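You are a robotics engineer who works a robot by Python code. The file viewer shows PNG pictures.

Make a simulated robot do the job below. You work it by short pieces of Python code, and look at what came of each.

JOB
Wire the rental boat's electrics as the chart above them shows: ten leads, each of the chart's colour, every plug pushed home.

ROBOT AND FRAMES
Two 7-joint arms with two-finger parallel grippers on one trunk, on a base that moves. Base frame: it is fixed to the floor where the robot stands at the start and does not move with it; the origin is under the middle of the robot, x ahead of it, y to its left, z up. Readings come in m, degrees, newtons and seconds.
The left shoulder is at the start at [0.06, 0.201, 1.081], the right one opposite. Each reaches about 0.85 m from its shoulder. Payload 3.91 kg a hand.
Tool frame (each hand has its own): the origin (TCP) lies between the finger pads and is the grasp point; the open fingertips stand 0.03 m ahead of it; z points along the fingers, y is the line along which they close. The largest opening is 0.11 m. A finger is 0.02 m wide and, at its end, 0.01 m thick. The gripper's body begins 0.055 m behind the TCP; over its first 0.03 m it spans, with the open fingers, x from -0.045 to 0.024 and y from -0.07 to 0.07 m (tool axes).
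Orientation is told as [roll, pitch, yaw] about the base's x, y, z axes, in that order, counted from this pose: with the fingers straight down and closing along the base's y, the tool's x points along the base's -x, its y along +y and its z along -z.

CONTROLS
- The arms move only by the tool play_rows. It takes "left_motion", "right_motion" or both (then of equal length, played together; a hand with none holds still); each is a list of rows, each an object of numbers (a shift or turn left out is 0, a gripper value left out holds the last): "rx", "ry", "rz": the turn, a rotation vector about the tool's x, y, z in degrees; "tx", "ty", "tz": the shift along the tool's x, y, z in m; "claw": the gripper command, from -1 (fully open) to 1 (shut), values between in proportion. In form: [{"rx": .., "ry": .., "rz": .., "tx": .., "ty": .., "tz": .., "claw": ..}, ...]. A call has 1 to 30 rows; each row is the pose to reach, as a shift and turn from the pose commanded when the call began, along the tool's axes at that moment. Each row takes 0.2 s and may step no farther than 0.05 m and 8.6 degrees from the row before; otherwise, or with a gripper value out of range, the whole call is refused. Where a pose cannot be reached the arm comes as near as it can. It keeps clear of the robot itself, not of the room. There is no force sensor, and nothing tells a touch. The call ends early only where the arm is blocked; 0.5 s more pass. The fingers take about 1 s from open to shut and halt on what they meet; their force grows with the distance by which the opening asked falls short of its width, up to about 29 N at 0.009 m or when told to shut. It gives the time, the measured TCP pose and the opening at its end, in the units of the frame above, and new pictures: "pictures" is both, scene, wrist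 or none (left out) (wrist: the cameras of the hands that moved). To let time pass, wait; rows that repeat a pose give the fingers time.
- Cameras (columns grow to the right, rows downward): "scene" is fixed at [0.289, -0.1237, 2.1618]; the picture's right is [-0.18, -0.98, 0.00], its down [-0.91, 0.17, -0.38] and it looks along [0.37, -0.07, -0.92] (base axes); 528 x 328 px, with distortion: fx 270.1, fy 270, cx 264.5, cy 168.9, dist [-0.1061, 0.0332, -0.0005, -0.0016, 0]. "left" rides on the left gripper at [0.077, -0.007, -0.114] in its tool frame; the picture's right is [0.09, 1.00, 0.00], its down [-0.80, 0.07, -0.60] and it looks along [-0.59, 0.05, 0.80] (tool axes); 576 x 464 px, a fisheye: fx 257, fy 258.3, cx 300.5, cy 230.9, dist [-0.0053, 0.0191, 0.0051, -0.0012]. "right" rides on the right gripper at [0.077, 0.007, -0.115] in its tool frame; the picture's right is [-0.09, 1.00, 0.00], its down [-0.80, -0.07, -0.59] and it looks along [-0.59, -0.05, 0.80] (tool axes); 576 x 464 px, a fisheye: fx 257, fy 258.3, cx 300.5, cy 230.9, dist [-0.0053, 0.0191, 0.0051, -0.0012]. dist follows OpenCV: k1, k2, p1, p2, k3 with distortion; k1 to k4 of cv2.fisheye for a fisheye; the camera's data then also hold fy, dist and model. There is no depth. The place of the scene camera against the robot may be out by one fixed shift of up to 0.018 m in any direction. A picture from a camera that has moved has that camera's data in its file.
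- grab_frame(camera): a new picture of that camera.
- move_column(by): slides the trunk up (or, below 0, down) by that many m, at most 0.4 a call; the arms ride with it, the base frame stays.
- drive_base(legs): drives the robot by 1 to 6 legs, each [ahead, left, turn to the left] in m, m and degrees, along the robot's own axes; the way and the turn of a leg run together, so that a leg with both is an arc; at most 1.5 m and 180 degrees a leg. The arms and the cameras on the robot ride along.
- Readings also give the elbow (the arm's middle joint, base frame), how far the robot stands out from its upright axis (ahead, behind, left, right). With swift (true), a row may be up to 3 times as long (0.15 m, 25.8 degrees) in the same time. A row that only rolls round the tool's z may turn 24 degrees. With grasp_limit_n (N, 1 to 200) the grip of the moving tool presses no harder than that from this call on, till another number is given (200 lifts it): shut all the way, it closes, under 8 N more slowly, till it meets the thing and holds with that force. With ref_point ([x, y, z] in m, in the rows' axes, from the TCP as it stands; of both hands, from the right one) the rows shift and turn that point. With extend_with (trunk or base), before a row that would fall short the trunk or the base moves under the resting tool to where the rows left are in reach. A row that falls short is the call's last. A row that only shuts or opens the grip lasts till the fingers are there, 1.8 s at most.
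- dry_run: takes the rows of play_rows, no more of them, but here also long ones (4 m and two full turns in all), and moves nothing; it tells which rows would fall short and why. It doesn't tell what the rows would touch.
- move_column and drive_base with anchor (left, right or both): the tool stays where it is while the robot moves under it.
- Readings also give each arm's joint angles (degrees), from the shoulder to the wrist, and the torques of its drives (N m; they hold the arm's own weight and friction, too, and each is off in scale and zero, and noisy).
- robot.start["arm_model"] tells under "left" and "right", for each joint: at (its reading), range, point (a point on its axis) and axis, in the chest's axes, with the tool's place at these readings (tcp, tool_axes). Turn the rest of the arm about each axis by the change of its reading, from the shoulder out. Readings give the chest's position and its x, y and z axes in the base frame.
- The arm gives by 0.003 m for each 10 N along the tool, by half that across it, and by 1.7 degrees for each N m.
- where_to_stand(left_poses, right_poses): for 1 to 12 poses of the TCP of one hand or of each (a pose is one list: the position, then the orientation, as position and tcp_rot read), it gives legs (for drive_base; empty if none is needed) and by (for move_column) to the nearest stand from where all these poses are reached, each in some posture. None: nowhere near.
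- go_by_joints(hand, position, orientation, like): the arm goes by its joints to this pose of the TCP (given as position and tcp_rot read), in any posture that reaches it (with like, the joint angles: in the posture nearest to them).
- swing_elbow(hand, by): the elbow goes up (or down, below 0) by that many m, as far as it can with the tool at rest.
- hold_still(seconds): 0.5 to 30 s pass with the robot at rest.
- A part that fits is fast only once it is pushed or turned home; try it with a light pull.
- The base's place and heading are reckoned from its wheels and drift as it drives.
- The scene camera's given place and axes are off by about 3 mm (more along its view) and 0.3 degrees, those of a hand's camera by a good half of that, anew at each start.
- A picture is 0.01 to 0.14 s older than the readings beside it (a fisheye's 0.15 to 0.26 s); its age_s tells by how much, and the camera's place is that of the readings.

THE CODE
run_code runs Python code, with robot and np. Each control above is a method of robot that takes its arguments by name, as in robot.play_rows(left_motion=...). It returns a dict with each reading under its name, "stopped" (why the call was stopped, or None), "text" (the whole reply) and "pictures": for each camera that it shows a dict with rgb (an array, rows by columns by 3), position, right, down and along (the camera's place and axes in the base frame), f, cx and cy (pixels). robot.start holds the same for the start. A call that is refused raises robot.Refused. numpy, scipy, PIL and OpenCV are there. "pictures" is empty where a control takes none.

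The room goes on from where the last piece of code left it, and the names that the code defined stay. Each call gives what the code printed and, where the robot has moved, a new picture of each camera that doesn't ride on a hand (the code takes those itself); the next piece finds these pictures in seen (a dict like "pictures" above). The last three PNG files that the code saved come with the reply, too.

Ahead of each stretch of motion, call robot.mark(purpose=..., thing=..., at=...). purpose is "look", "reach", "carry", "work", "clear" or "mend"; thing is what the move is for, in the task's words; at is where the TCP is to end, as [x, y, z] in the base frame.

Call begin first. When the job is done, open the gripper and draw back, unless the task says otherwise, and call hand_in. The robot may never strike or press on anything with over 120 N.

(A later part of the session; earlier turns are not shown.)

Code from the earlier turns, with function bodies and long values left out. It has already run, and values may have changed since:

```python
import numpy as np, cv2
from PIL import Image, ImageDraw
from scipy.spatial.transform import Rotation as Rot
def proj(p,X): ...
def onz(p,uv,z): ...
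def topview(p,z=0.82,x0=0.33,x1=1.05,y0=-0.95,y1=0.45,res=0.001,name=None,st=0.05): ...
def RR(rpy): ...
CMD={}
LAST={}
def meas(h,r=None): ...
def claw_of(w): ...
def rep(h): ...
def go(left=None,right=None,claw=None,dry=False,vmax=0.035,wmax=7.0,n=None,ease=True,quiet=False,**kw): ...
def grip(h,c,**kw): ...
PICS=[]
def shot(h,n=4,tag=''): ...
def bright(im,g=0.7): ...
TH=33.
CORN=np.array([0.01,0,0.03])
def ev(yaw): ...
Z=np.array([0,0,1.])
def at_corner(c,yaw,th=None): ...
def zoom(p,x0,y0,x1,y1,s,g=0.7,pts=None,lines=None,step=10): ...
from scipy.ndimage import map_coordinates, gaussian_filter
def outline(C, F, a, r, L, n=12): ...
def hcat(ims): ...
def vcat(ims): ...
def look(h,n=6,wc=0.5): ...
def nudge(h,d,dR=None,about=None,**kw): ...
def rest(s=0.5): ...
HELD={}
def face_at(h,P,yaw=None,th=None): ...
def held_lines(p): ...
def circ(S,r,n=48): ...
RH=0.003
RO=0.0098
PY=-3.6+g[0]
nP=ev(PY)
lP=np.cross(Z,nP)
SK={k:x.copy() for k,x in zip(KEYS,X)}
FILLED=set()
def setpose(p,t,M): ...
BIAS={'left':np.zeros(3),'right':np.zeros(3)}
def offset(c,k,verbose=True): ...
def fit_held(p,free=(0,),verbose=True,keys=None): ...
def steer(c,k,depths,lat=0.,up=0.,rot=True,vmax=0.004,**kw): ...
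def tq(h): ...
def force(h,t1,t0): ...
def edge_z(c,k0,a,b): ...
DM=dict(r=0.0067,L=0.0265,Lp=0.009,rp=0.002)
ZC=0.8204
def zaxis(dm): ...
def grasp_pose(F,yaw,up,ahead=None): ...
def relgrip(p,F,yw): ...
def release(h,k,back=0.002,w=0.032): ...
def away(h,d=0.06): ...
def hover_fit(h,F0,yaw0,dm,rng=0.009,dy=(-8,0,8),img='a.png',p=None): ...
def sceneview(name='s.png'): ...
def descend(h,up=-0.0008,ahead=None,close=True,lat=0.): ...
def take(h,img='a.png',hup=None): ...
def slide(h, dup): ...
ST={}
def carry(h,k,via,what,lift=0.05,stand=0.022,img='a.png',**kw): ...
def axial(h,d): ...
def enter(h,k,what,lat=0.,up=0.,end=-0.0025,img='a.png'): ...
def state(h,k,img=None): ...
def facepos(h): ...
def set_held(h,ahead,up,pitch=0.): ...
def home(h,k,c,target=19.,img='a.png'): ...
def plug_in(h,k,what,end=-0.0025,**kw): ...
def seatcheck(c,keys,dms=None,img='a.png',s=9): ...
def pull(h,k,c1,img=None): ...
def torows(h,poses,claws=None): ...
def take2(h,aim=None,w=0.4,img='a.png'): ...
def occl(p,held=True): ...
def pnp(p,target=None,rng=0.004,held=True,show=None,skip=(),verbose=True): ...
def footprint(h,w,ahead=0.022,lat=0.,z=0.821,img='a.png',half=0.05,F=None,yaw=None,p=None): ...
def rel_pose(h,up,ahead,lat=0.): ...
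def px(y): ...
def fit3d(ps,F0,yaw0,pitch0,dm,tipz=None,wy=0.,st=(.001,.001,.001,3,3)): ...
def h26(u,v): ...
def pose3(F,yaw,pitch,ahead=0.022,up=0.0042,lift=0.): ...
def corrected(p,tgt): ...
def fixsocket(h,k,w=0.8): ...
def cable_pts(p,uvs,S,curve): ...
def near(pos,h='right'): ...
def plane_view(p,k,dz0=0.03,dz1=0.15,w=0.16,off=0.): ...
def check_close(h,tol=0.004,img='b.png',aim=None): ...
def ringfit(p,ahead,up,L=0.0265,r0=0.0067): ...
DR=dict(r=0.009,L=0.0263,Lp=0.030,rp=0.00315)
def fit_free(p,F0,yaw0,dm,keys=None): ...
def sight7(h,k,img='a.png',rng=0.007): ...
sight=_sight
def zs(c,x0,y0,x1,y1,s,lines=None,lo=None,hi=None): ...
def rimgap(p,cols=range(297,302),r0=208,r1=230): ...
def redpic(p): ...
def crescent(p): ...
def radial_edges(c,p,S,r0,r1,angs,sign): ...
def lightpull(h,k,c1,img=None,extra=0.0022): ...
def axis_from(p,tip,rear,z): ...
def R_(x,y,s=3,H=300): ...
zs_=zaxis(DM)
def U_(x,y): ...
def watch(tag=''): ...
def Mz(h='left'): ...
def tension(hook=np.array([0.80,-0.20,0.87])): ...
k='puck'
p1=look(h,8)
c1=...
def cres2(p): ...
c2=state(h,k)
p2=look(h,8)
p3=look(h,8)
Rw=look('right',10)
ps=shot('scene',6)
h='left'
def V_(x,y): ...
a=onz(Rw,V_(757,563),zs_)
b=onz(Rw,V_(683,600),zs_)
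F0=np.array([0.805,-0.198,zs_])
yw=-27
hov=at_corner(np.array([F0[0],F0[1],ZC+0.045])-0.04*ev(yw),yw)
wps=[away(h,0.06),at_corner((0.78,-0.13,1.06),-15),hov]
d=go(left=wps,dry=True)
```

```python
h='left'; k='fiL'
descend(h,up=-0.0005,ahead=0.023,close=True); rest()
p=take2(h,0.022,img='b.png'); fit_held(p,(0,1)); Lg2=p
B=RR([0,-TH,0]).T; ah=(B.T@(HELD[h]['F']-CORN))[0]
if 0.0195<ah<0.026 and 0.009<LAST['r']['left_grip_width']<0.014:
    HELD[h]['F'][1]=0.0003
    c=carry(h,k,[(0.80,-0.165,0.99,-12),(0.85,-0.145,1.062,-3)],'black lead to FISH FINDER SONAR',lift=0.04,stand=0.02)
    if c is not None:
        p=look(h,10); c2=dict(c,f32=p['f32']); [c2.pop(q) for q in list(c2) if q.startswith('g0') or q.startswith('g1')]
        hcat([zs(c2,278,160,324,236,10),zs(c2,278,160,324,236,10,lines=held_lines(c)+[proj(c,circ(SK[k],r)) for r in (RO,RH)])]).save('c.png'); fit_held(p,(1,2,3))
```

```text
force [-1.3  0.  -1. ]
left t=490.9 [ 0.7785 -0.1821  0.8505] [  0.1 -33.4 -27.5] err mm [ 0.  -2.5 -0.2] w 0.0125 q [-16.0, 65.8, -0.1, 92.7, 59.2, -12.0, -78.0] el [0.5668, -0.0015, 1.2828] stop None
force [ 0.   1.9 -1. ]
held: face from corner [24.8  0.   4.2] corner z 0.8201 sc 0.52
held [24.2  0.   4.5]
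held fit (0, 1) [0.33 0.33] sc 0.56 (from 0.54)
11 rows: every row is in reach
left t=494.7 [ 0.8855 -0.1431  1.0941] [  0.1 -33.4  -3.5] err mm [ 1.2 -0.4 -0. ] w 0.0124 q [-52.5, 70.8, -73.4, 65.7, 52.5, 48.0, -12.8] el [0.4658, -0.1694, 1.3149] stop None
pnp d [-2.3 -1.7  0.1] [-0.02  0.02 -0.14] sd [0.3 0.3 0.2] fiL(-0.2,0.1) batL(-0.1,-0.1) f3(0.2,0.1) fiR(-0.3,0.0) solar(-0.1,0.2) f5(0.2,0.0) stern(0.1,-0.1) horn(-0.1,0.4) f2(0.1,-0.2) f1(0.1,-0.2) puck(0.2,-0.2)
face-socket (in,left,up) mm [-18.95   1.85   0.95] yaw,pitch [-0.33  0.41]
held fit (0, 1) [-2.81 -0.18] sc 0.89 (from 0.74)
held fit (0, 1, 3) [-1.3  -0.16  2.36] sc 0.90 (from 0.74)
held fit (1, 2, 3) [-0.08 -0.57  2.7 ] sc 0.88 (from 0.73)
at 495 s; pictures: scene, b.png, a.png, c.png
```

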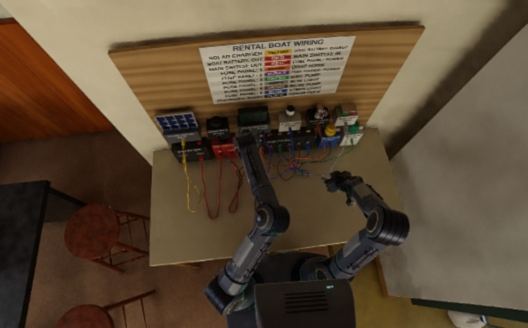

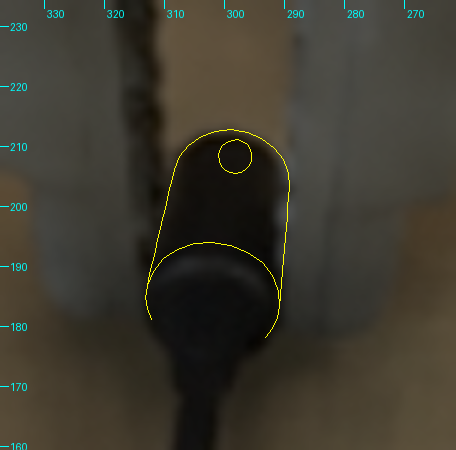

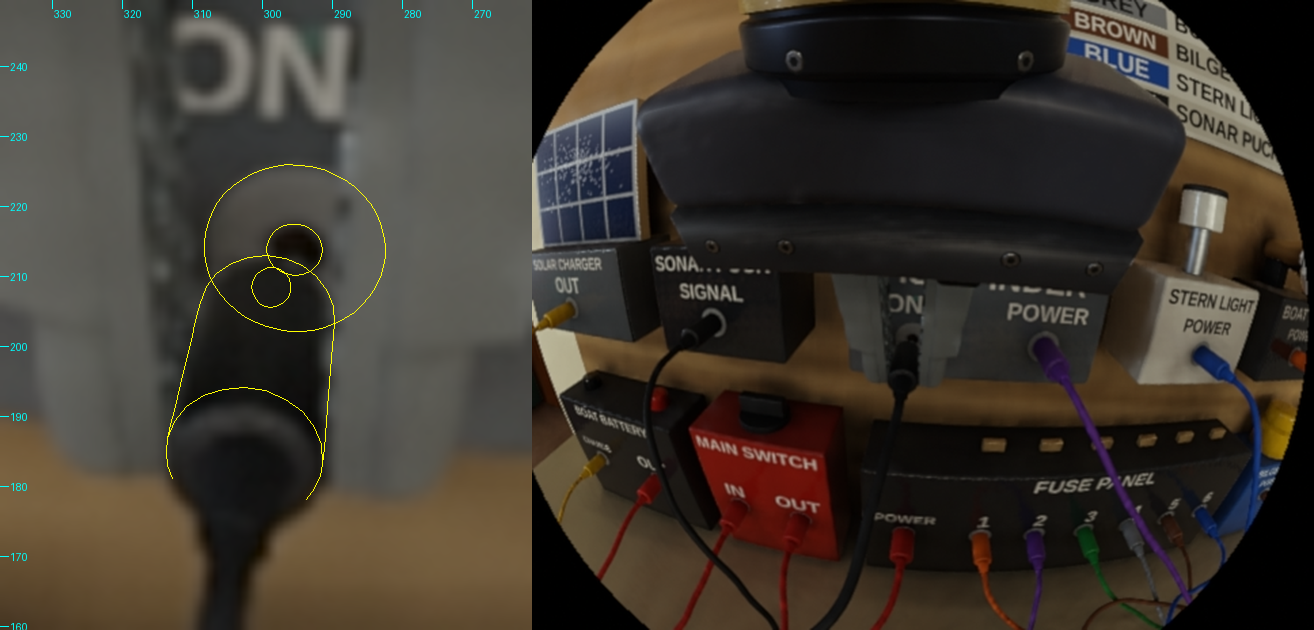

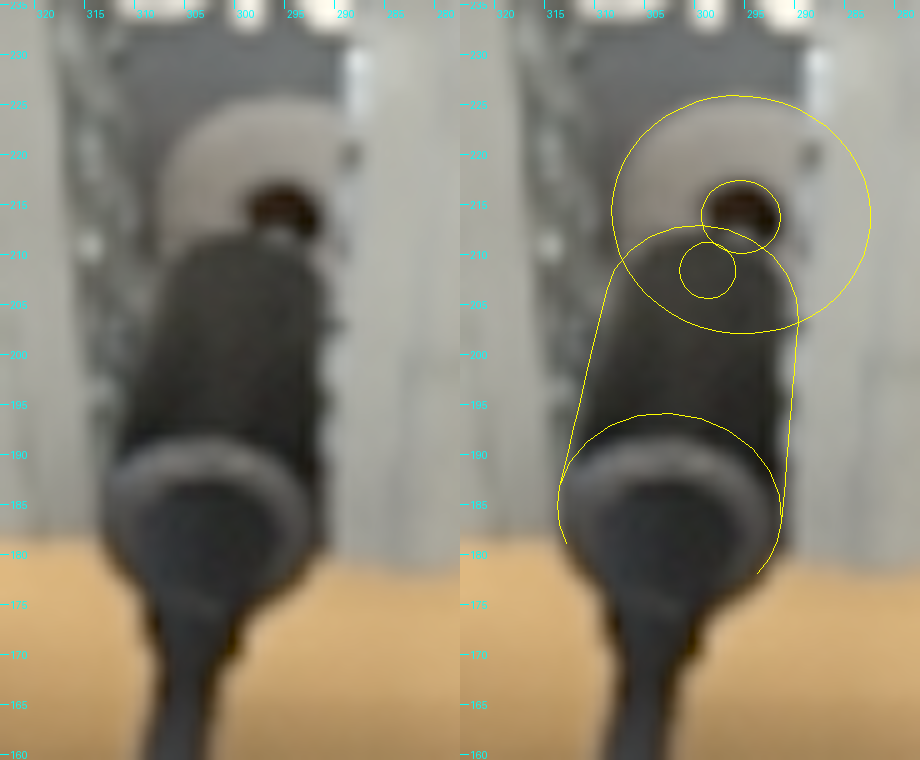

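```python
set_held(h,0.0215,0.0052); HELD[h]['F'][1]=0.0002; offset(c,k)
seatcheck(c2,['puck','solar','stern','horn','f1','f3','f4'],None,'b.png',s=4)
robot.mark(purpose='work',thing='black lead to FISH FINDER SONAR',at=face_at(h,SK[k])[0].tolist())
steer(c,k,[-0.018,-0.0145]); rest(); c=sight(h,k)
c=enter(h,k,'black lead to FISH FINDER SONAR',end=-0.002); p=look(h,8); print((CMD[h][0]-meas(h)[0])*1e3)
hcat([zs(ST[h]['c'],280,160,322,232,10),zs(dict(c,f32=p['f32']),280,160,322,232,10),zs(dict(c,f32=p['f32']),280,160,322,232,10,lines=held_lines(c)+[proj(c,circ(SK[k],r)) for r in (RO,RH)])]).save('a.png')
```

```text
face-socket (in,left,up) mm [-21.66   1.76   1.63] yaw,pitch [-0.33  0.41]
puck face at -0.2 mm, sc 1.07
solar face at -1.0 mm, sc 1.11
stern face at 1.4 mm, sc 1.58
horn face at 2.8 mm, sc 0.63
f1 face at -0.2 mm, sc 1.53
f3 face at 0.2 mm, sc 1.05
f4 face at 1.6 mm, sc 1.11
left t=496.1 [ 0.8922 -0.1463  1.0929] [  0.4 -32.9  -2.9] err mm [ 0.7 -1.3  0.2] w 0.0124 q [-51.2, 71.9, -73.6, 62.6, 52.0, 49.7, -10.6] el [0.4724, -0.1667, 1.3073] stop None
pnp d [-1.5 -1.4  0.5] [-0.15  0.01 -0.31] sd [0.3 0.3 0.2] fiL(-0.1,0.2) f3(0.1,0.0) fiR(-0.0,-0.2) f5(0.2,0.0) stern(0.0,0.1) f2(0.0,0.0) f1(-0.2,-0.1) puck(0.1,-0.0)
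face-socket (in,left,up) mm [-14.24  -0.11  -0.13] yaw,pitch [ 0.09 -0.13]
held fit (0, 1) [-1.49 -0.15] sc 0.87 (from 0.79)
held fit (0, 1, 3) [-0.62 -0.1   1.39] sc 0.87 (from 0.79)
left t=497.6 [ 0.902  -0.1464  1.092 ] [  0.3 -32.6  -2.9] err mm [-1.7 -0.9 -0.8] w 0.0124 q [-49.2, 72.8, -73.4, 59.2, 51.6, 50.9, -9.3] el [0.4831, -0.1653, 1.2971] stop None
face-socket [-4.73 -0.17 -1.1 ] ang [ 0.3 -0.4] force [ 6.2 -1.2  0.9] n 5 slip [ 0.04 -0.08]
[1.5821 0.8726 0.7658]
at 498 s; pictures: scene, b.png, a.png
```

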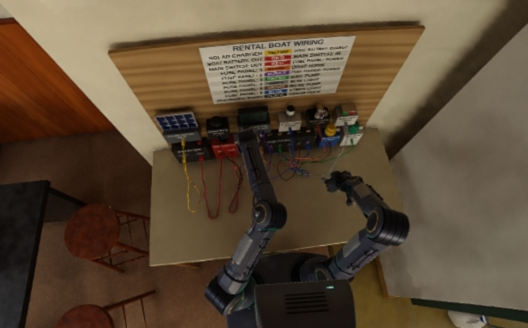

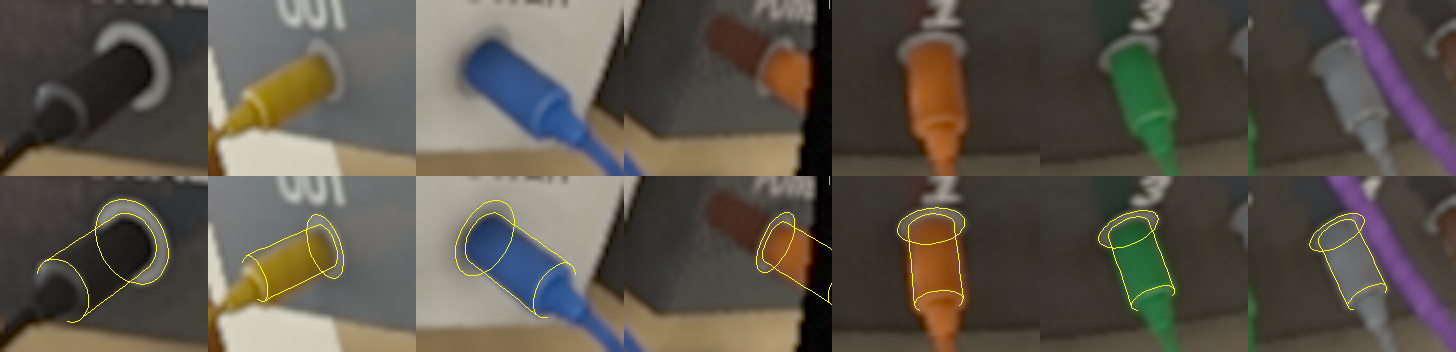

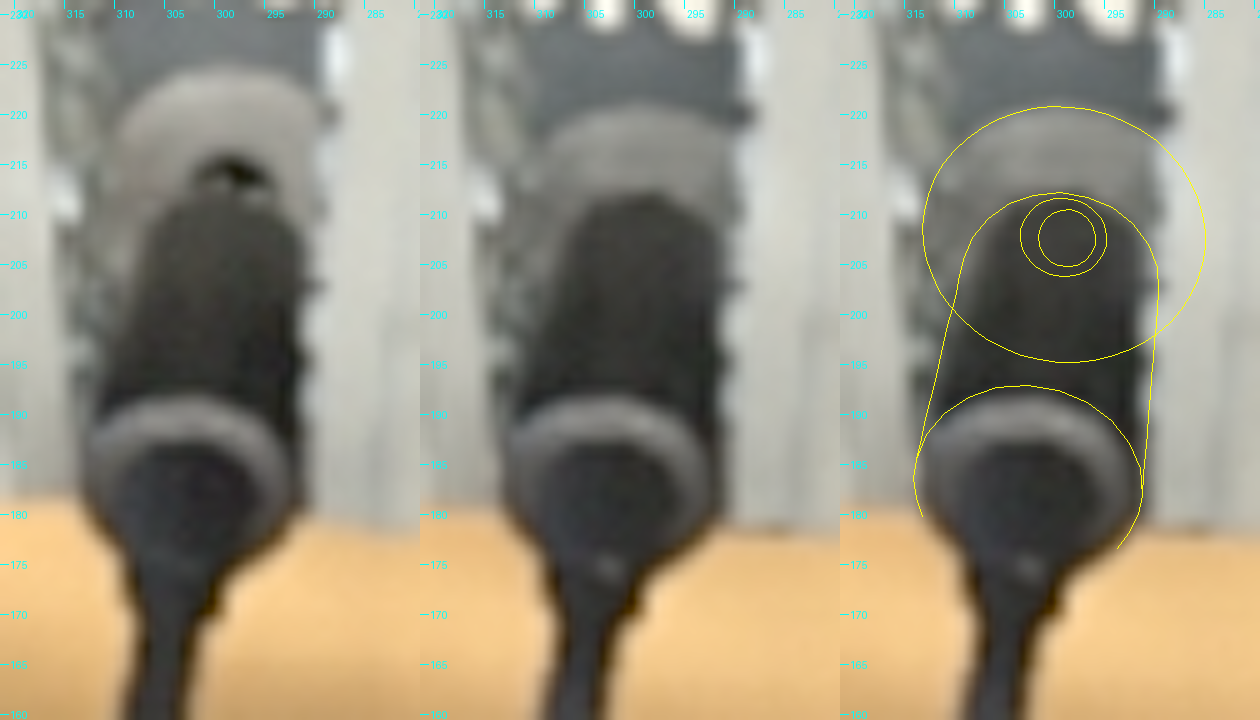

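```python
o0=c['o'][0]
nudge(h,0.004*nP+0.0005*Z,ease=False,n=2,quiet=True); rest(); c1=state(h,k); p1=look(h,8); ims=[zs(dict(c1,f32=p1['f32']),280,160,322,232,10)]; print(cres2(p1))
if c1['o'][0]-o0>0.0018 and c1['force'][0]<12:
    nudge(h,0.0058*nP+0.0002*Z,ease=False,n=2,quiet=True); rest(); c2=state(h,k); p2=look(h,8); ims.append(zs(dict(c2,f32=p2['f32']),280,160,322,232,10)); print(cres2(p2))
print((CMD[h][0]-meas(h)[0])*1e3); hcat(ims).save('a.png')
```

```text
face-socket [-0.66 -0.41 -0.77] ang [ 0.26 -0.5 ] force [ 7.7 -0.4  1.2] n 4 slip [-0.   -0.15]
[ 8.  8.  8.  7.  6. 12. 26. 32. 34. 34. 34. 25. 18. 18. 19.]
face-socket [ 0.88 -0.18 -0.84] ang [ 0.19 -1.57] force [16.2 -0.3  5.5] n 3 slip [ 0.24 -0.15]
[ 7.  7.  7.  6.  4.  9. 22. 28. 29. 27. 22. 17. 16. 16. 17.]
[ 4.4672  0.932  -0.5342]
at 501 s; pictures: scene, a.png
```

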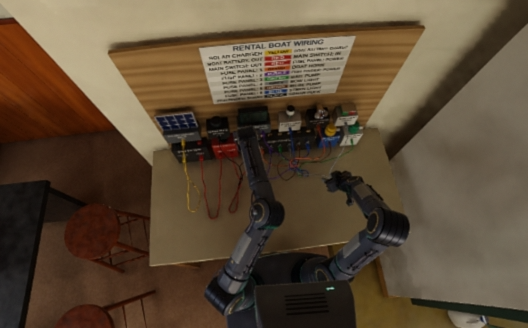

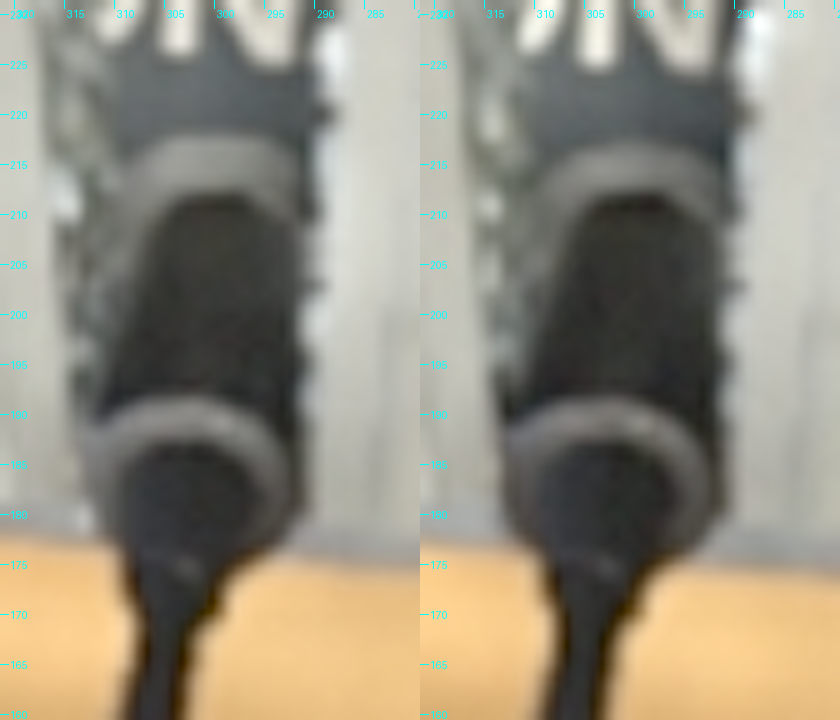

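```python
c3=lightpull(h,k,c2,extra=0.0035); p3=look(h,10); print(cres2(p3))
def planeview(c,k,half=0.02,res=0.0001,g=0.6):
    # the picture resampled on the panel plane round a socket
    O=SK[k]+half*lP+half*Z
    n=int(2*half/res); u,v=np.meshgrid(np.arange(n)*res,np.arange(n)*res)
    X=O-u.reshape(-1,1)*lP-v.reshape(-1,1)*Z; U=proj(c,X)
    a=np.dstack([map_coordinates(c['f32'][...,i],[U[:,1],U[:,0]],order=3).reshape(n,n) for i in range(3)]); a=np.clip(a/a.max(),0,1)**g
    im=Image.fromarray((a*255).astype(np.uint8)); d=ImageDraw.Draw(im)
    for r in (RO,0.0063): d.ellipse([n/2-r/res,n/2-r/res,n/2+r/res,n/2+r/res],outline='cyan')
    dd=SK[k]-c['position']; d.text((4,4),'%s tan=%.2f D=%.2f'%(k,np.linalg.norm(dd-(dd@nP)*nP)/(dd@nP),np.linalg.norm(dd)),fill='white'); return im
Lp=[p for p in PICS if p['hand']=='left' and 'tool' in p]
sel=[p for p in Lp if abs(p['tool'][0][1]+0.019)<0.006 and p['tool'][0][2]>1.05]; print([(p['id'],p['tool'][0].round(3)) for p in sel])
sel0=[p for p in Lp if abs(p['tool'][0][1]+0.057)<0.006 and p['tool'][0][2]<0.95]; print([(p['id'],p['tool'][0].round(3)) for p in sel0])
def pn(p):
    q={k_:v for k_,v in p.items() if not k_.startswith('g0') and not k_.startswith('g1')}; return pnp(q,None,rng=0.004,held=False,verbose=False)
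cA=pn(sel[1]); cB=pn(sel[-1]); c0=pn(sel0[1]); cF=pn(p3)
vcat([hcat([planeview(c0,'solar'),planeview(cA,'solar'),planeview(cB,'solar'),planeview(cF,'solar')]),hcat([planeview(c0,'batL'),planeview(cA,'fiR'),planeview(cF,'puck'),planeview(cF,'stern')])]).save('a.png')
```

```text
face-socket [ 0.12 -0.56 -0.67] ang [0.23 0.16] force [-5.1  0.5  3.6] n 4 slip [ 0.26 -0.11]
moved under the pull -0.76 mm
[ 8.  8.  8.  7.  6. 11. 24. 31. 33. 34. 33. 23. 18. 18. 19.]
[(248, array([ 0.888, -0.017,  1.096])), (249, array([ 0.888, -0.017,  1.096])), (250, array([ 0.908, -0.019,  1.093])), (251, array([ 0.908, -0.019,  1.093])), (252, array([ 0.909, -0.019,  1.094])), (253, array([ 0.909, -0.019,  1.094])), (254, array([ 0.915, -0.019,  1.094])), (255, array([ 0.915, -0.019,  1.094])), (256, array([ 0.917, -0.019,  1.094])), (257, array([ 0.917, -0.019,  1.094])), (258, array([ 0.914, -0.019,  1.094])), (259, array([ 0.914, -0.019,  1.094]))]
[(210, array([ 0.859, -0.055,  0.91 ])), (211, array([ 0.859, -0.055,  0.91 ])), (212, array([ 0.883, -0.058,  0.912])), (213, array([ 0.906, -0.059,  0.912])), (214, array([ 0.906, -0.059,  0.912])), (215, array([ 0.909, -0.059,  0.912])), (216, array([ 0.909, -0.059,  0.912])), (219, array([ 0.909, -0.058,  0.912])), (220, array([ 0.909, -0.058,  0.912])), (221, array([ 0.906, -0.059,  0.911])), (222, array([ 0.906, -0.059,  0.911]))]
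at 503 s; pictures: scene, a.png
```

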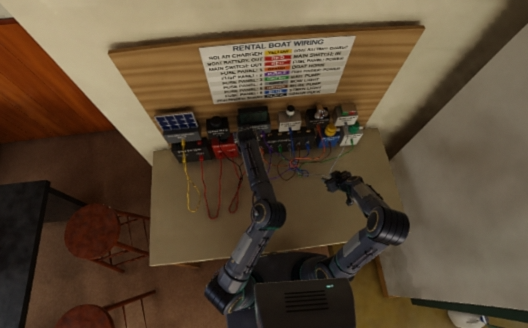

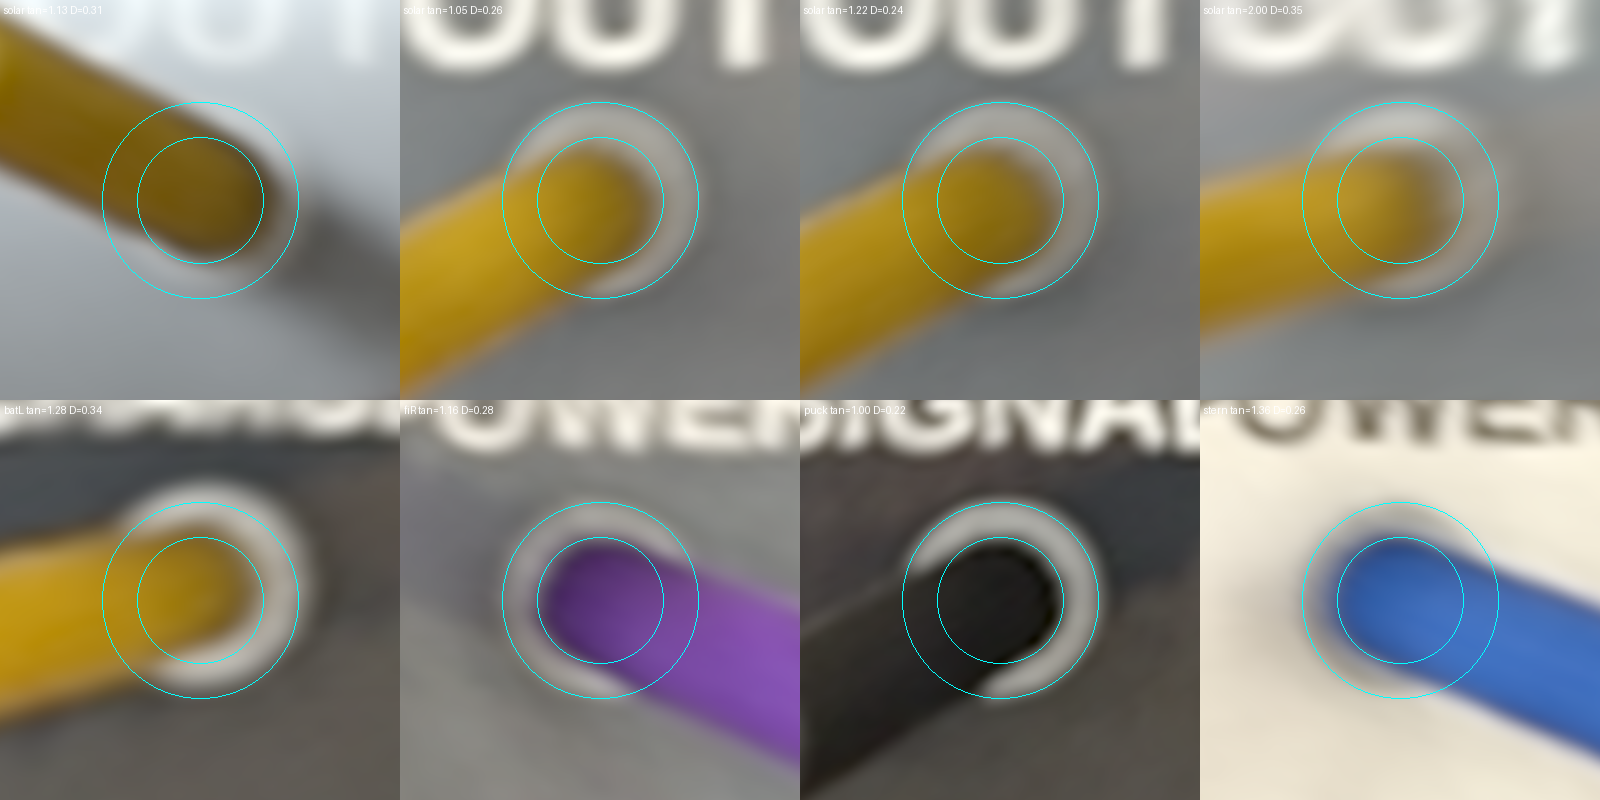

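```python
print((CMD[h][0]-meas(h)[0])*1e3)
robot.mark(purpose='work',thing='black lead at FISH FINDER SONAR',at=face_at(h,SK[k])[0].tolist())
nudge(h,0.0098*nP,ease=False,n=3,quiet=True); rest(); c4=state(h,k); p4=look(h,10); print(cres2(p4),(CMD[h][0]-meas(h)[0])*1e3)
hcat([zs(dict(c1,f32=q['f32']),280,160,322,232,10) for q in (p2,p3,p4)]).save('a.png')
```

```text
[-0.6297  1.5683 -0.8342]
face-socket [ 0.96 -0.14 -0.9 ] ang [ 0.15 -1.3 ] force [16.5  1.   3.2] n 4 slip [ 0.19 -0.17]
[ 7.  7.  6.  5.  4. 10. 23. 30. 31. 29. 24. 18. 16. 17. 18.] [ 7.5553 -0.1723  0.3658]
at 504 s; pictures: scene, a.png
```

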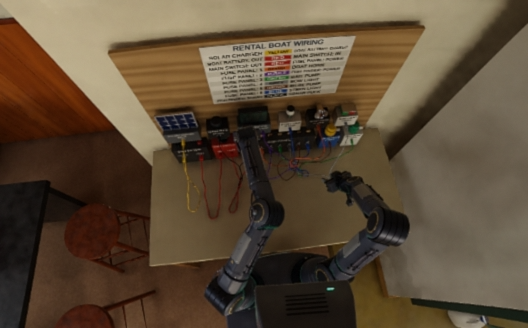

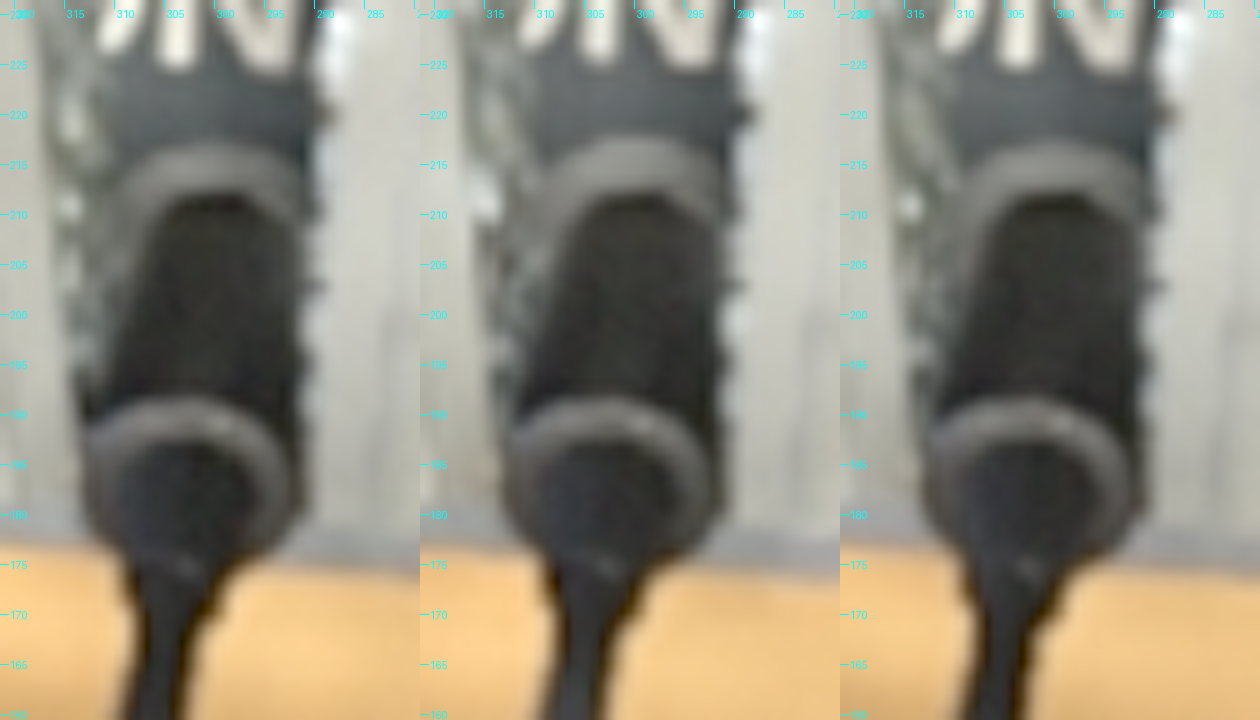

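```python
nudge(h,-0.012*nP,ease=False,n=4,quiet=True); rest(); c5=state(h,k); p5=look(h,10); print(cres2(p5),(CMD[h][0]-meas(h)[0])*1e3)
hcat([zs(dict(c1,f32=q['f32']),280,160,322,232,10) for q in (p3,p4,p5)]).save('a.png')
```

```text
face-socket [-0.1  -0.15 -0.87] ang [0.03 0.44] force [-9.6  1.3  5.2] n 7 slip [ 0.27 -0.05]
[ 8.  8.  8.  7.  6. 11. 24. 30. 31. 32. 32. 22. 17. 17. 18.] [-2.5264  0.1897  1.0658]
at 505 s; pictures: scene, a.png
```

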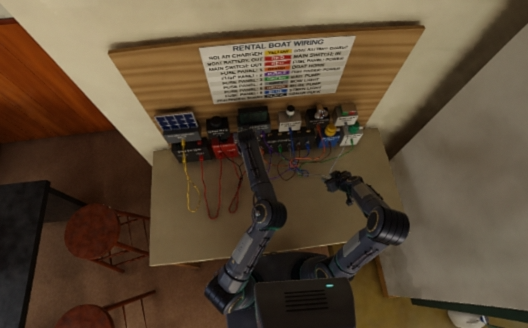

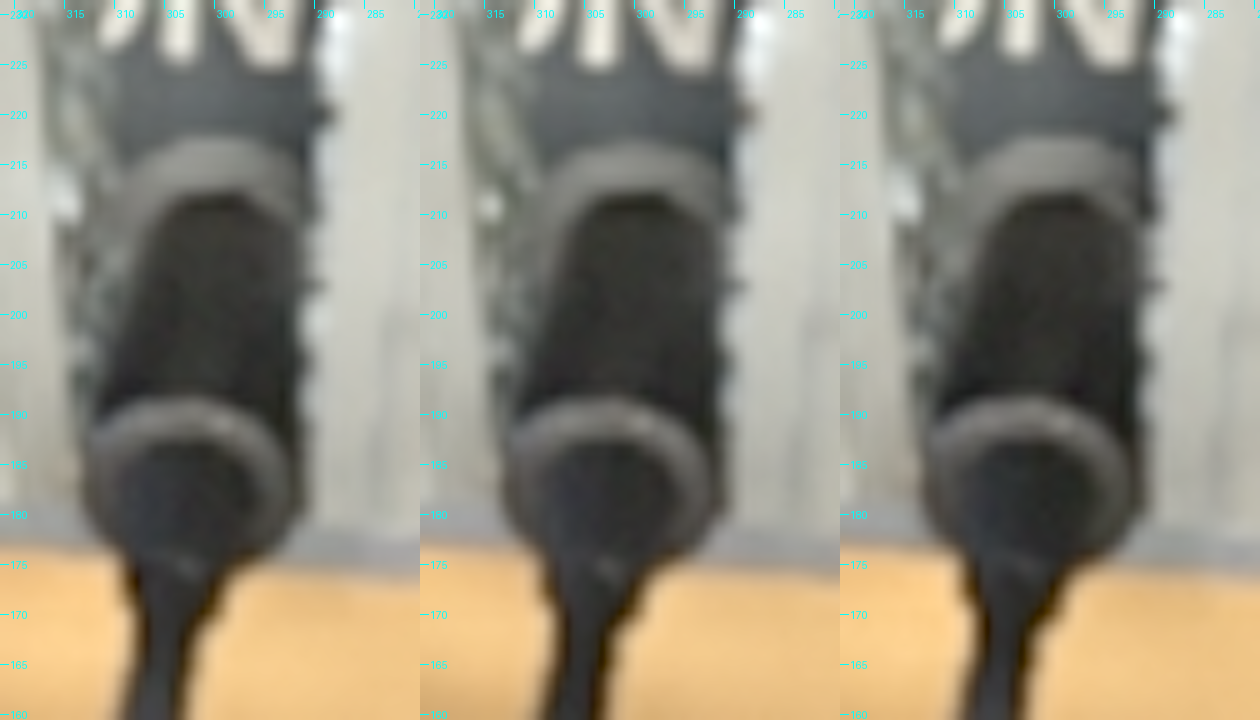

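```python
Rp=[p for p in PICS if p['hand']=='right' and 'tool' in p and abs(p['tool'][0][1]+0.483)<0.012 and p['tool'][0][2]>1.0]
Rn=look('right',16)
print([(p['id']) for p in Rp])
def ycent(p,k,dm=DM):
    a=p['f32']; u=proj(p,SK[k]-0.0135*nP); v=proj(p,SK[k]-0.0145*nP)-u; s=np.linalg.norm(v); v/=s; w=np.array([-v[1],v[0]])
    yel=(a[...,0]+a[...,1])/2-a[...,2]
    t=np.arange(-30,30.1,1.0); prof=np.mean([map_coordinates(yel,[(u[1]+v[1]*t*s+w[1]*o),(u[0]+v[0]*t*s+w[0]*o)],order=3) for o in (-1,0,1)],0)
    return t,prof,s
ims=[]
for kk in ('solar','batL'):
    row=[]
    for p in (Rp[0],Rp[2],Rp[4],Rp[-1],Rn):
        u=proj(Rp[0],SK[kk]-0.012*nP).round().astype(int); row.append(zoom(p,u[0]-16,u[1]-12,u[0]+16,u[1]+12,10,step=1000))
    ims.append(hcat(row))
vcat(ims).save('a.png')
Lq=[p for p in Lp if abs(p['tool'][0][1]-0.072)<0.01 and abs(p['tool'][0][0]-0.695)<0.01]; Ls=[p for p in Lp if abs(p['tool'][0][1]-0.145)<0.005 and p['tool'][0][2]>1.05 and p['tool'][0][0]>0.85]
print(len(Lq),len(Ls))
def raw(p): return setpose(p,p['tool'][0]+BIAS['left'],p['tool'][1])
hcat([planeview(pn(Ls[0]),'batL'),planeview(pn(sel0[-1]),'batL'),planeview(raw(Lq[-1]),'batL'),planeview(cA,'batL')]).save('b.png')
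```

```text
[107, 109, 110, 111, 203, 209, 218, 224, 227, 228, 231, 232, 235, 238, 242, 245, 260]
Traceback (most recent call last):
  File "code191", line 13, in <module>
    u=proj(Rp[0],SK[kk]-0.012*nP).round().astype(int); row.append(zoom(p,u[0]-16,u[1]-12,u[0]+16,u[1]+12,10,step=1000))
                                                                  ~~~~^^^^^^^^^^^^^^^^^^^^^^^^^^^^^^^^^^^^^^^^^^^^^^^^
  File "code12", line 4, in zoom
    a=a[y0:y1,x0:x1]; a=cv2.resize(a,None,fx=s,fy=s,interpolation=cv2.INTER_CUBIC)
                        ~~~~~~~~~~^^^^^^^^^^^^^^^^^^^^^^^^^^^^^^^^^^^^^^^^^^^^^^^^
cv2.error: OpenCV(4.12.0) /io/opencv/modules/imgproc/src/resize.cpp:4208: error: (-215:Assertion failed) !ssize.empty() in function 'resize'
at 505 s; pictures: none, as the robot has not moved
```

```python
Rp=[p for p in Rp if p['id']>200]; pre=[p for p in Rp if p['id'] in (203,209,218,224,227)]; post=[PICS[260],Rn]
ims=[]
for kk in ('solar','batL'):
    u=proj(Rp[0],SK[kk]-0.012*nP).round().astype(int); print(kk,u)
    ims.append(hcat([zoom(p,u[0]-16,u[1]-12,u[0]+16,u[1]+12,10,step=1000) for p in (pre[0],pre[1],pre[3],post[0],post[1])]))
vcat(ims).save('a.png')
Lq=[p for p in Lp if abs(p['tool'][0][1]-0.072)<0.01 and abs(p['tool'][0][0]-0.695)<0.01]; Ls=[p for p in Lp if abs(p['tool'][0][1]-0.145)<0.005 and p['tool'][0][2]>1.05 and p['tool'][0][0]>0.85]
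print(len(Lq),len(Ls))
def raw(p): return setpose(p,p['tool'][0]+BIAS['left'],p['tool'][1])
hcat([planeview(pn(Ls[0]),'batL'),planeview(pn(sel0[-1]),'batL'),planeview(raw(Lq[-1]),'batL'),planeview(cA,'batL')]).save('b.png')
```

```text
solar [505 292]
batL [498 229]
2 7
at 505 s; pictures: a.png, b.png
```

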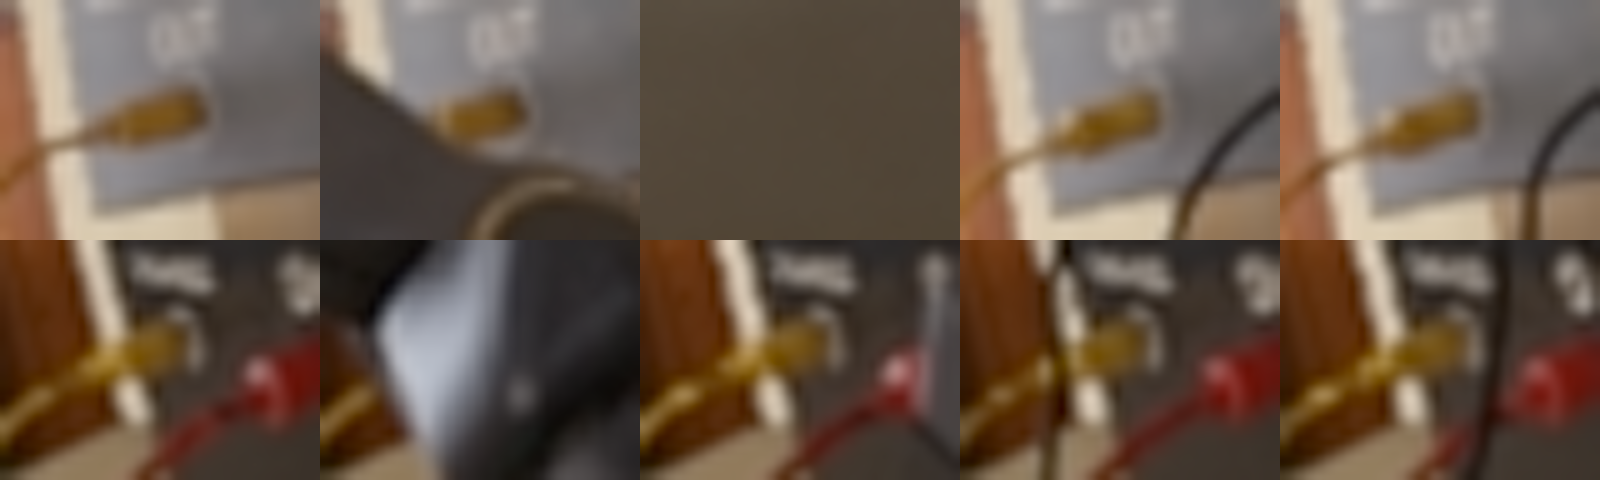

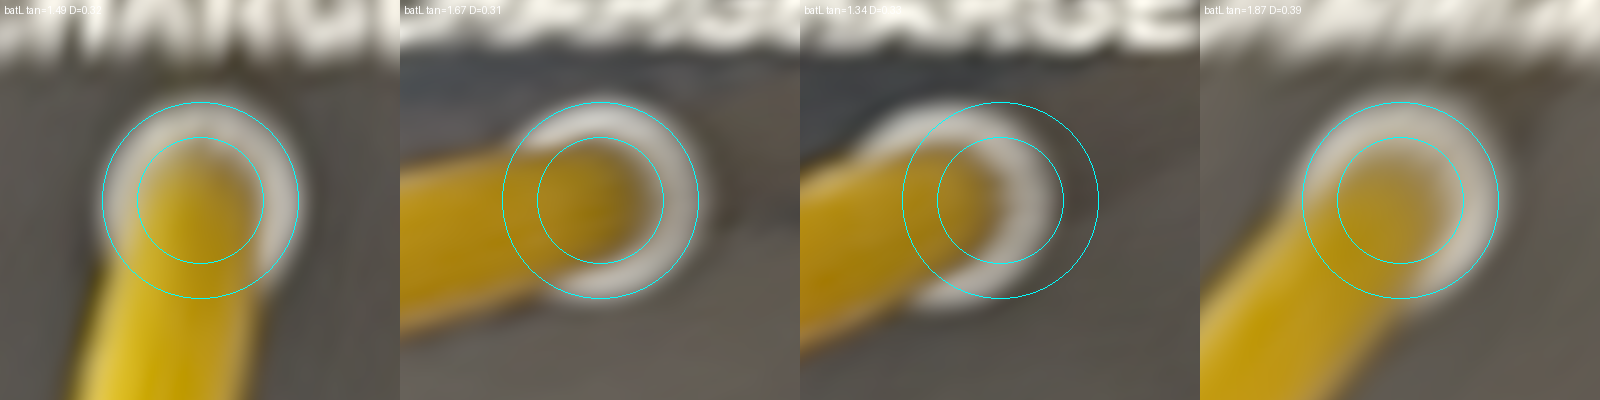

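```python
h='left'; k='fiL'
p0,R0_=CMD[h]; P=[(p0+d*nP,R0_) for d in (0.004,0.0085,0.0085,0.004,0.003,0.003)]
r=robot.play_rows(left_motion=torows(h,P,[1,1,1,1,claw_of(0.03),claw_of(0.03)])); LAST['r']=r; CMD[h]=P[-1]; rep(h)
if r['left_grip_width']<0.024: rest()
FILLED.add('fiL'); HELD[h]=None
gp=at_corner(SK['solar']-0.022*nP-(0.0045+0.0012)*Z-BIAS[h],PY); pre_=(gp[0]-gp[1][:,2]*0.03,gp[1])
a1=away(h,0.055); wps=[a1,(np.array([0.875,0.0,1.15]),gp[1]),(gp[0]-gp[1][:,2]*0.06,gp[1]),pre_]
d=go(left=wps,dry=True)
if 'every row is in reach' in d['text']:
    robot.mark(purpose='mend',thing='yellow lead, plug at SOLAR CHARGER OUT',at=gp[0].tolist())
    go(left=wps); rest(); p=look(h,10); c=pnp(p,None,held=False,rng=0.005)
    hcat([zoom(c,265,140,335,215,8,lines=[proj(c,q) for q in outline(np.array(c['position']),SK['solar'],nP,DM['r'],DM['L']).values()]+[proj(c,circ(SK['solar'],RO))]),bright(Image.fromarray(p['rgb'][::-1,::-1])).resize((745,600),Image.LANCZOS)]).save('a.png')
    seatcheck(c,['puck','fiL','batL','batR','swI','swO'],{'batR':DR,'swI':DR,'swO':DR},'b.png',s=5)
```

```text
left t=507.6 [ 0.9058 -0.1463  1.0936] [  0.1 -33.1  -2.7] err mm [-0.6 -0.6  0.1] w 0.0294 q [-48.8, 73.0, -73.6, 58.6, 51.9, 50.7, -9.2] el [0.4848, -0.1651, 1.2993] stop None
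13 rows: every row is in reach
left t=511.3 [0.9052 0.1458 1.1189] [  0.1 -33.1  -2.6] err mm [-0.5 -0.8  1.6] w 0.0294 q [-22.7, 54.8, -67.9, 61.1, 53.7, 53.4, -41.8] el [0.5251, -0.0045, 1.3418] stop None
pnp d [-2.  -2.2  0.2] [ 0.02 -0.04 -0.11] sd [0.6 0.4 0.3] batL(0.0,-0.1) solar(-0.0,-0.0) puck(0.1,0.1)
puck face at 0.6 mm, sc 0.96
fiL face at 0.2 mm, sc 1.13
batL face at 1.8 mm, sc 1.75
batR face at 0.6 mm, sc 1.53
swI face at 1.4 mm, sc 0.66
swO face at 2.2 mm, sc 0.94
at 512 s; pictures: scene, a.png, b.png
```

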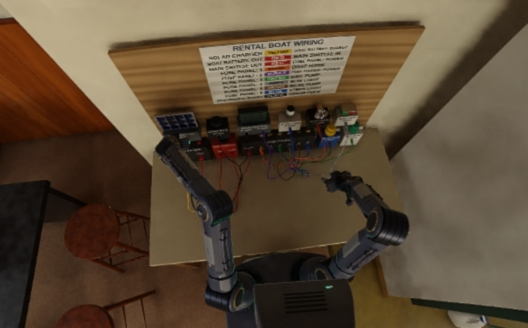

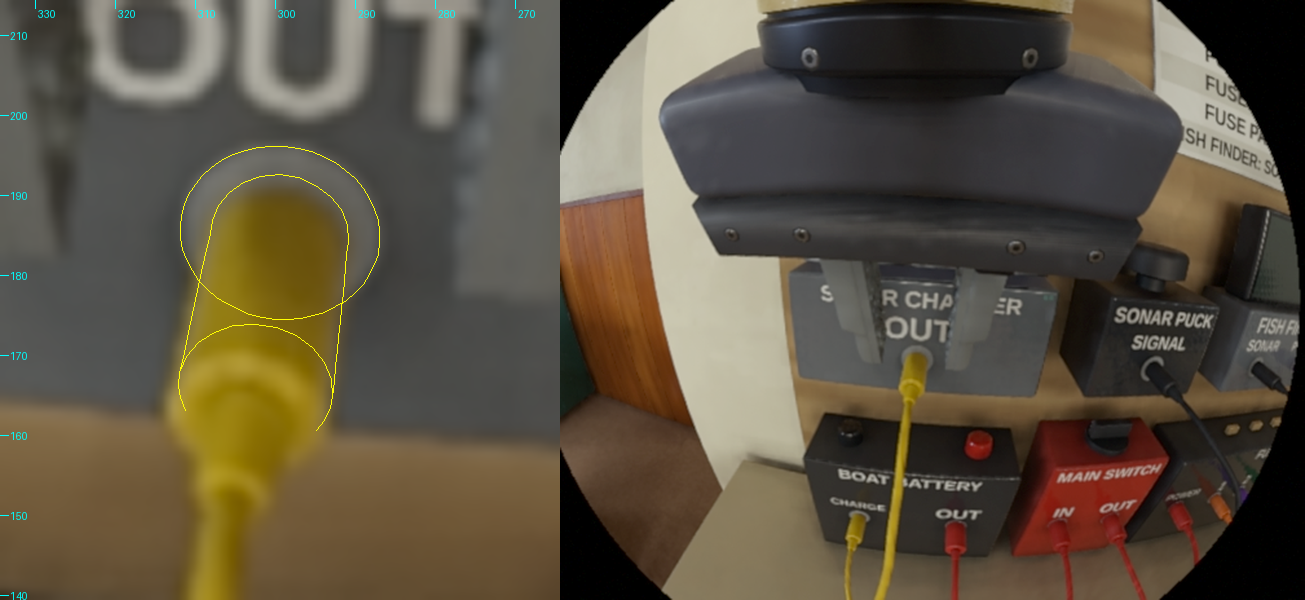

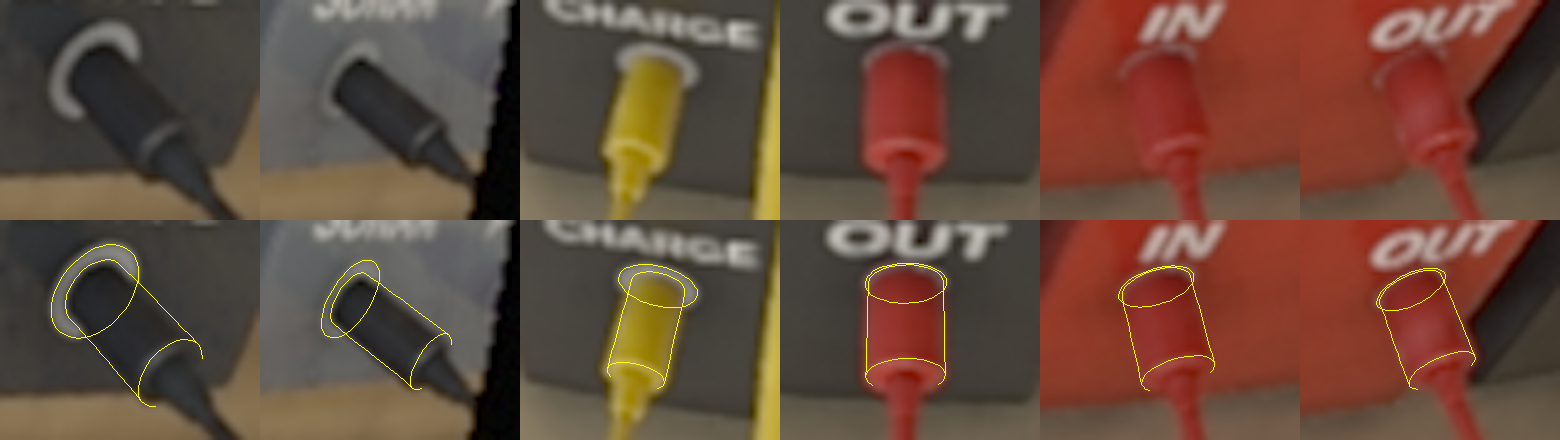

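```python
h='left'; k='solar'
t,M=c['tool']; gp=at_corner(SK[k]-0.0232*nP-0.0062*Z+0.0003*lP,PY); p0,R0_=CMD[h]; d=gp[0]-t
P=[(p0+d*f,R0_) for f in (0.35,0.75,1)]
r=robot.play_rows(left_motion=torows(h,P)); LAST['r']=r; CMD[h]=P[-1]; t0_=tq(h)
grip(h,1.0); rest(); p=look(h,8)
HELD[h]=dict(F=None,dm=DM,th=TH); set_held(h,0.0222,0.0055); FILLED.discard(k)
c=pnp(p,k,skip=(k,)); ST[h]=dict(c=c,p=p,tq=t0_); offset(c,k); print(force(h,tq(h),t0_)); pA=p
nudge(h,0.007*nP+0.0012*Z,ease=False,n=3,quiet=True); rest(); c1=state(h,k); p1=look(h,8); print((CMD[h][0]-meas(h)[0])*1e3)
hcat([zs(dict(c1,f32=q['f32']),280,160,322,232,10) for q in (pA,p1)]).save('a.png')
```

```text
left t=513.5 [0.9222 0.1455 1.0915] [ -0.  -32.9  -3.2] err mm [ 0.  -1.1 -0. ] w 0.0129 q [-19.5, 58.5, -66.5, 57.8, 56.1, 52.6, -42.3] el [0.5396, -0.002, 1.3188] stop None
pnp d [-2.3 -1.7 -0.3] [ 0.11 -0.03 -0.09] sd [0.6 0.7 0.4] batL(-0.0,-0.1) puck(0.1,0.1)
face-socket (in,left,up) mm [-0.6  -0.12 -0.93] yaw,pitch [-0.17 -0.04]
[ 0.8  0.5 -0.1]
face-socket [-0.09 -0.01 -0.85] ang [-0.19 -1.05] force [14.2  1.4  0.6] n 3 slip [ 0.02 -0.14]
[7.6445 1.4612 0.2409]
at 515 s; pictures: scene, a.png
```

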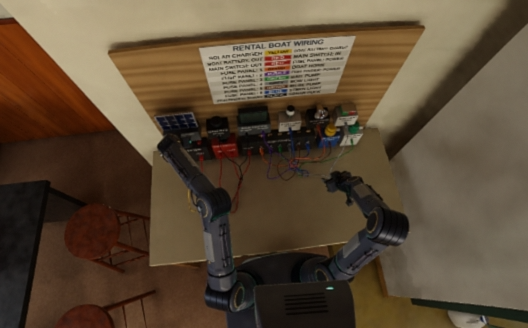

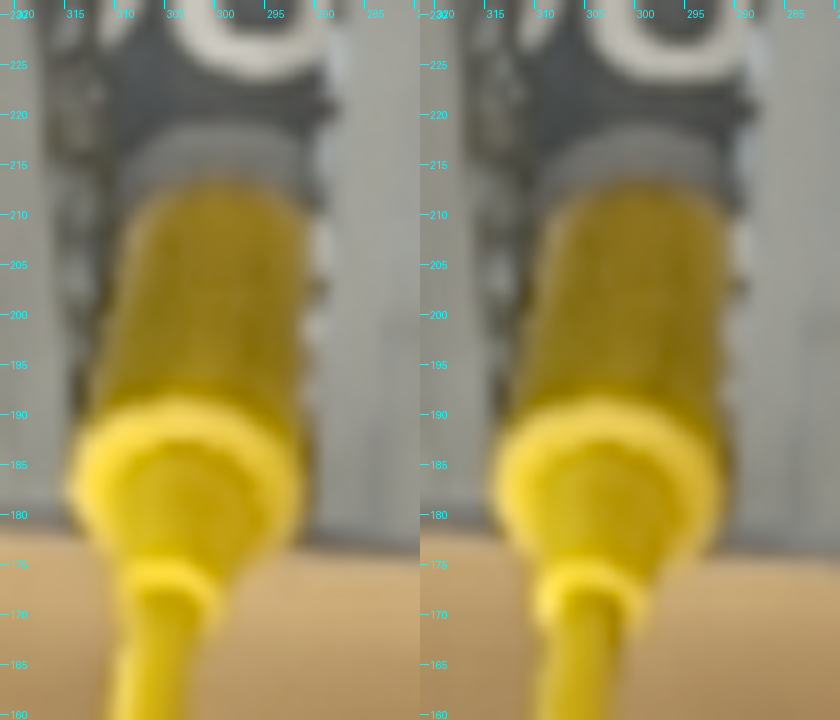

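```python
p0,R0_=CMD[h]; dR=Rot.from_rotvec(2.0*lP,degrees=True).as_matrix()
nudge(h,0.001*nP+0.0004*Z,dR,HELD[h]['F'],ease=False,n=2,quiet=True); rest(); c2=state(h,k); p2=look(h,8)
nudge(h,-0.0118*nP,ease=False,n=4,quiet=True); rest(); c3=state(h,k); p3=look(h,8); print((CMD[h][0]-meas(h)[0])*1e3)
hcat([zs(dict(c1,f32=q['f32']),280,160,322,232,10) for q in (p1,p2,p3)]).save('a.png')
```

```text
face-socket [ 0.53 -0.46 -0.6 ] ang [ 0.08 -3.48] force [21.1  3.9 -0.2] n 2 slip [-0.1  -0.11]
face-socket [-0.48  0.26 -0.85] ang [ 0.06 -1.41] force [-9.6 -0.2  4.3] n 3 slip [-0.09 -0.14]
[-2.9459  0.5076  1.478 ]
at 518 s; pictures: scene, a.png
```

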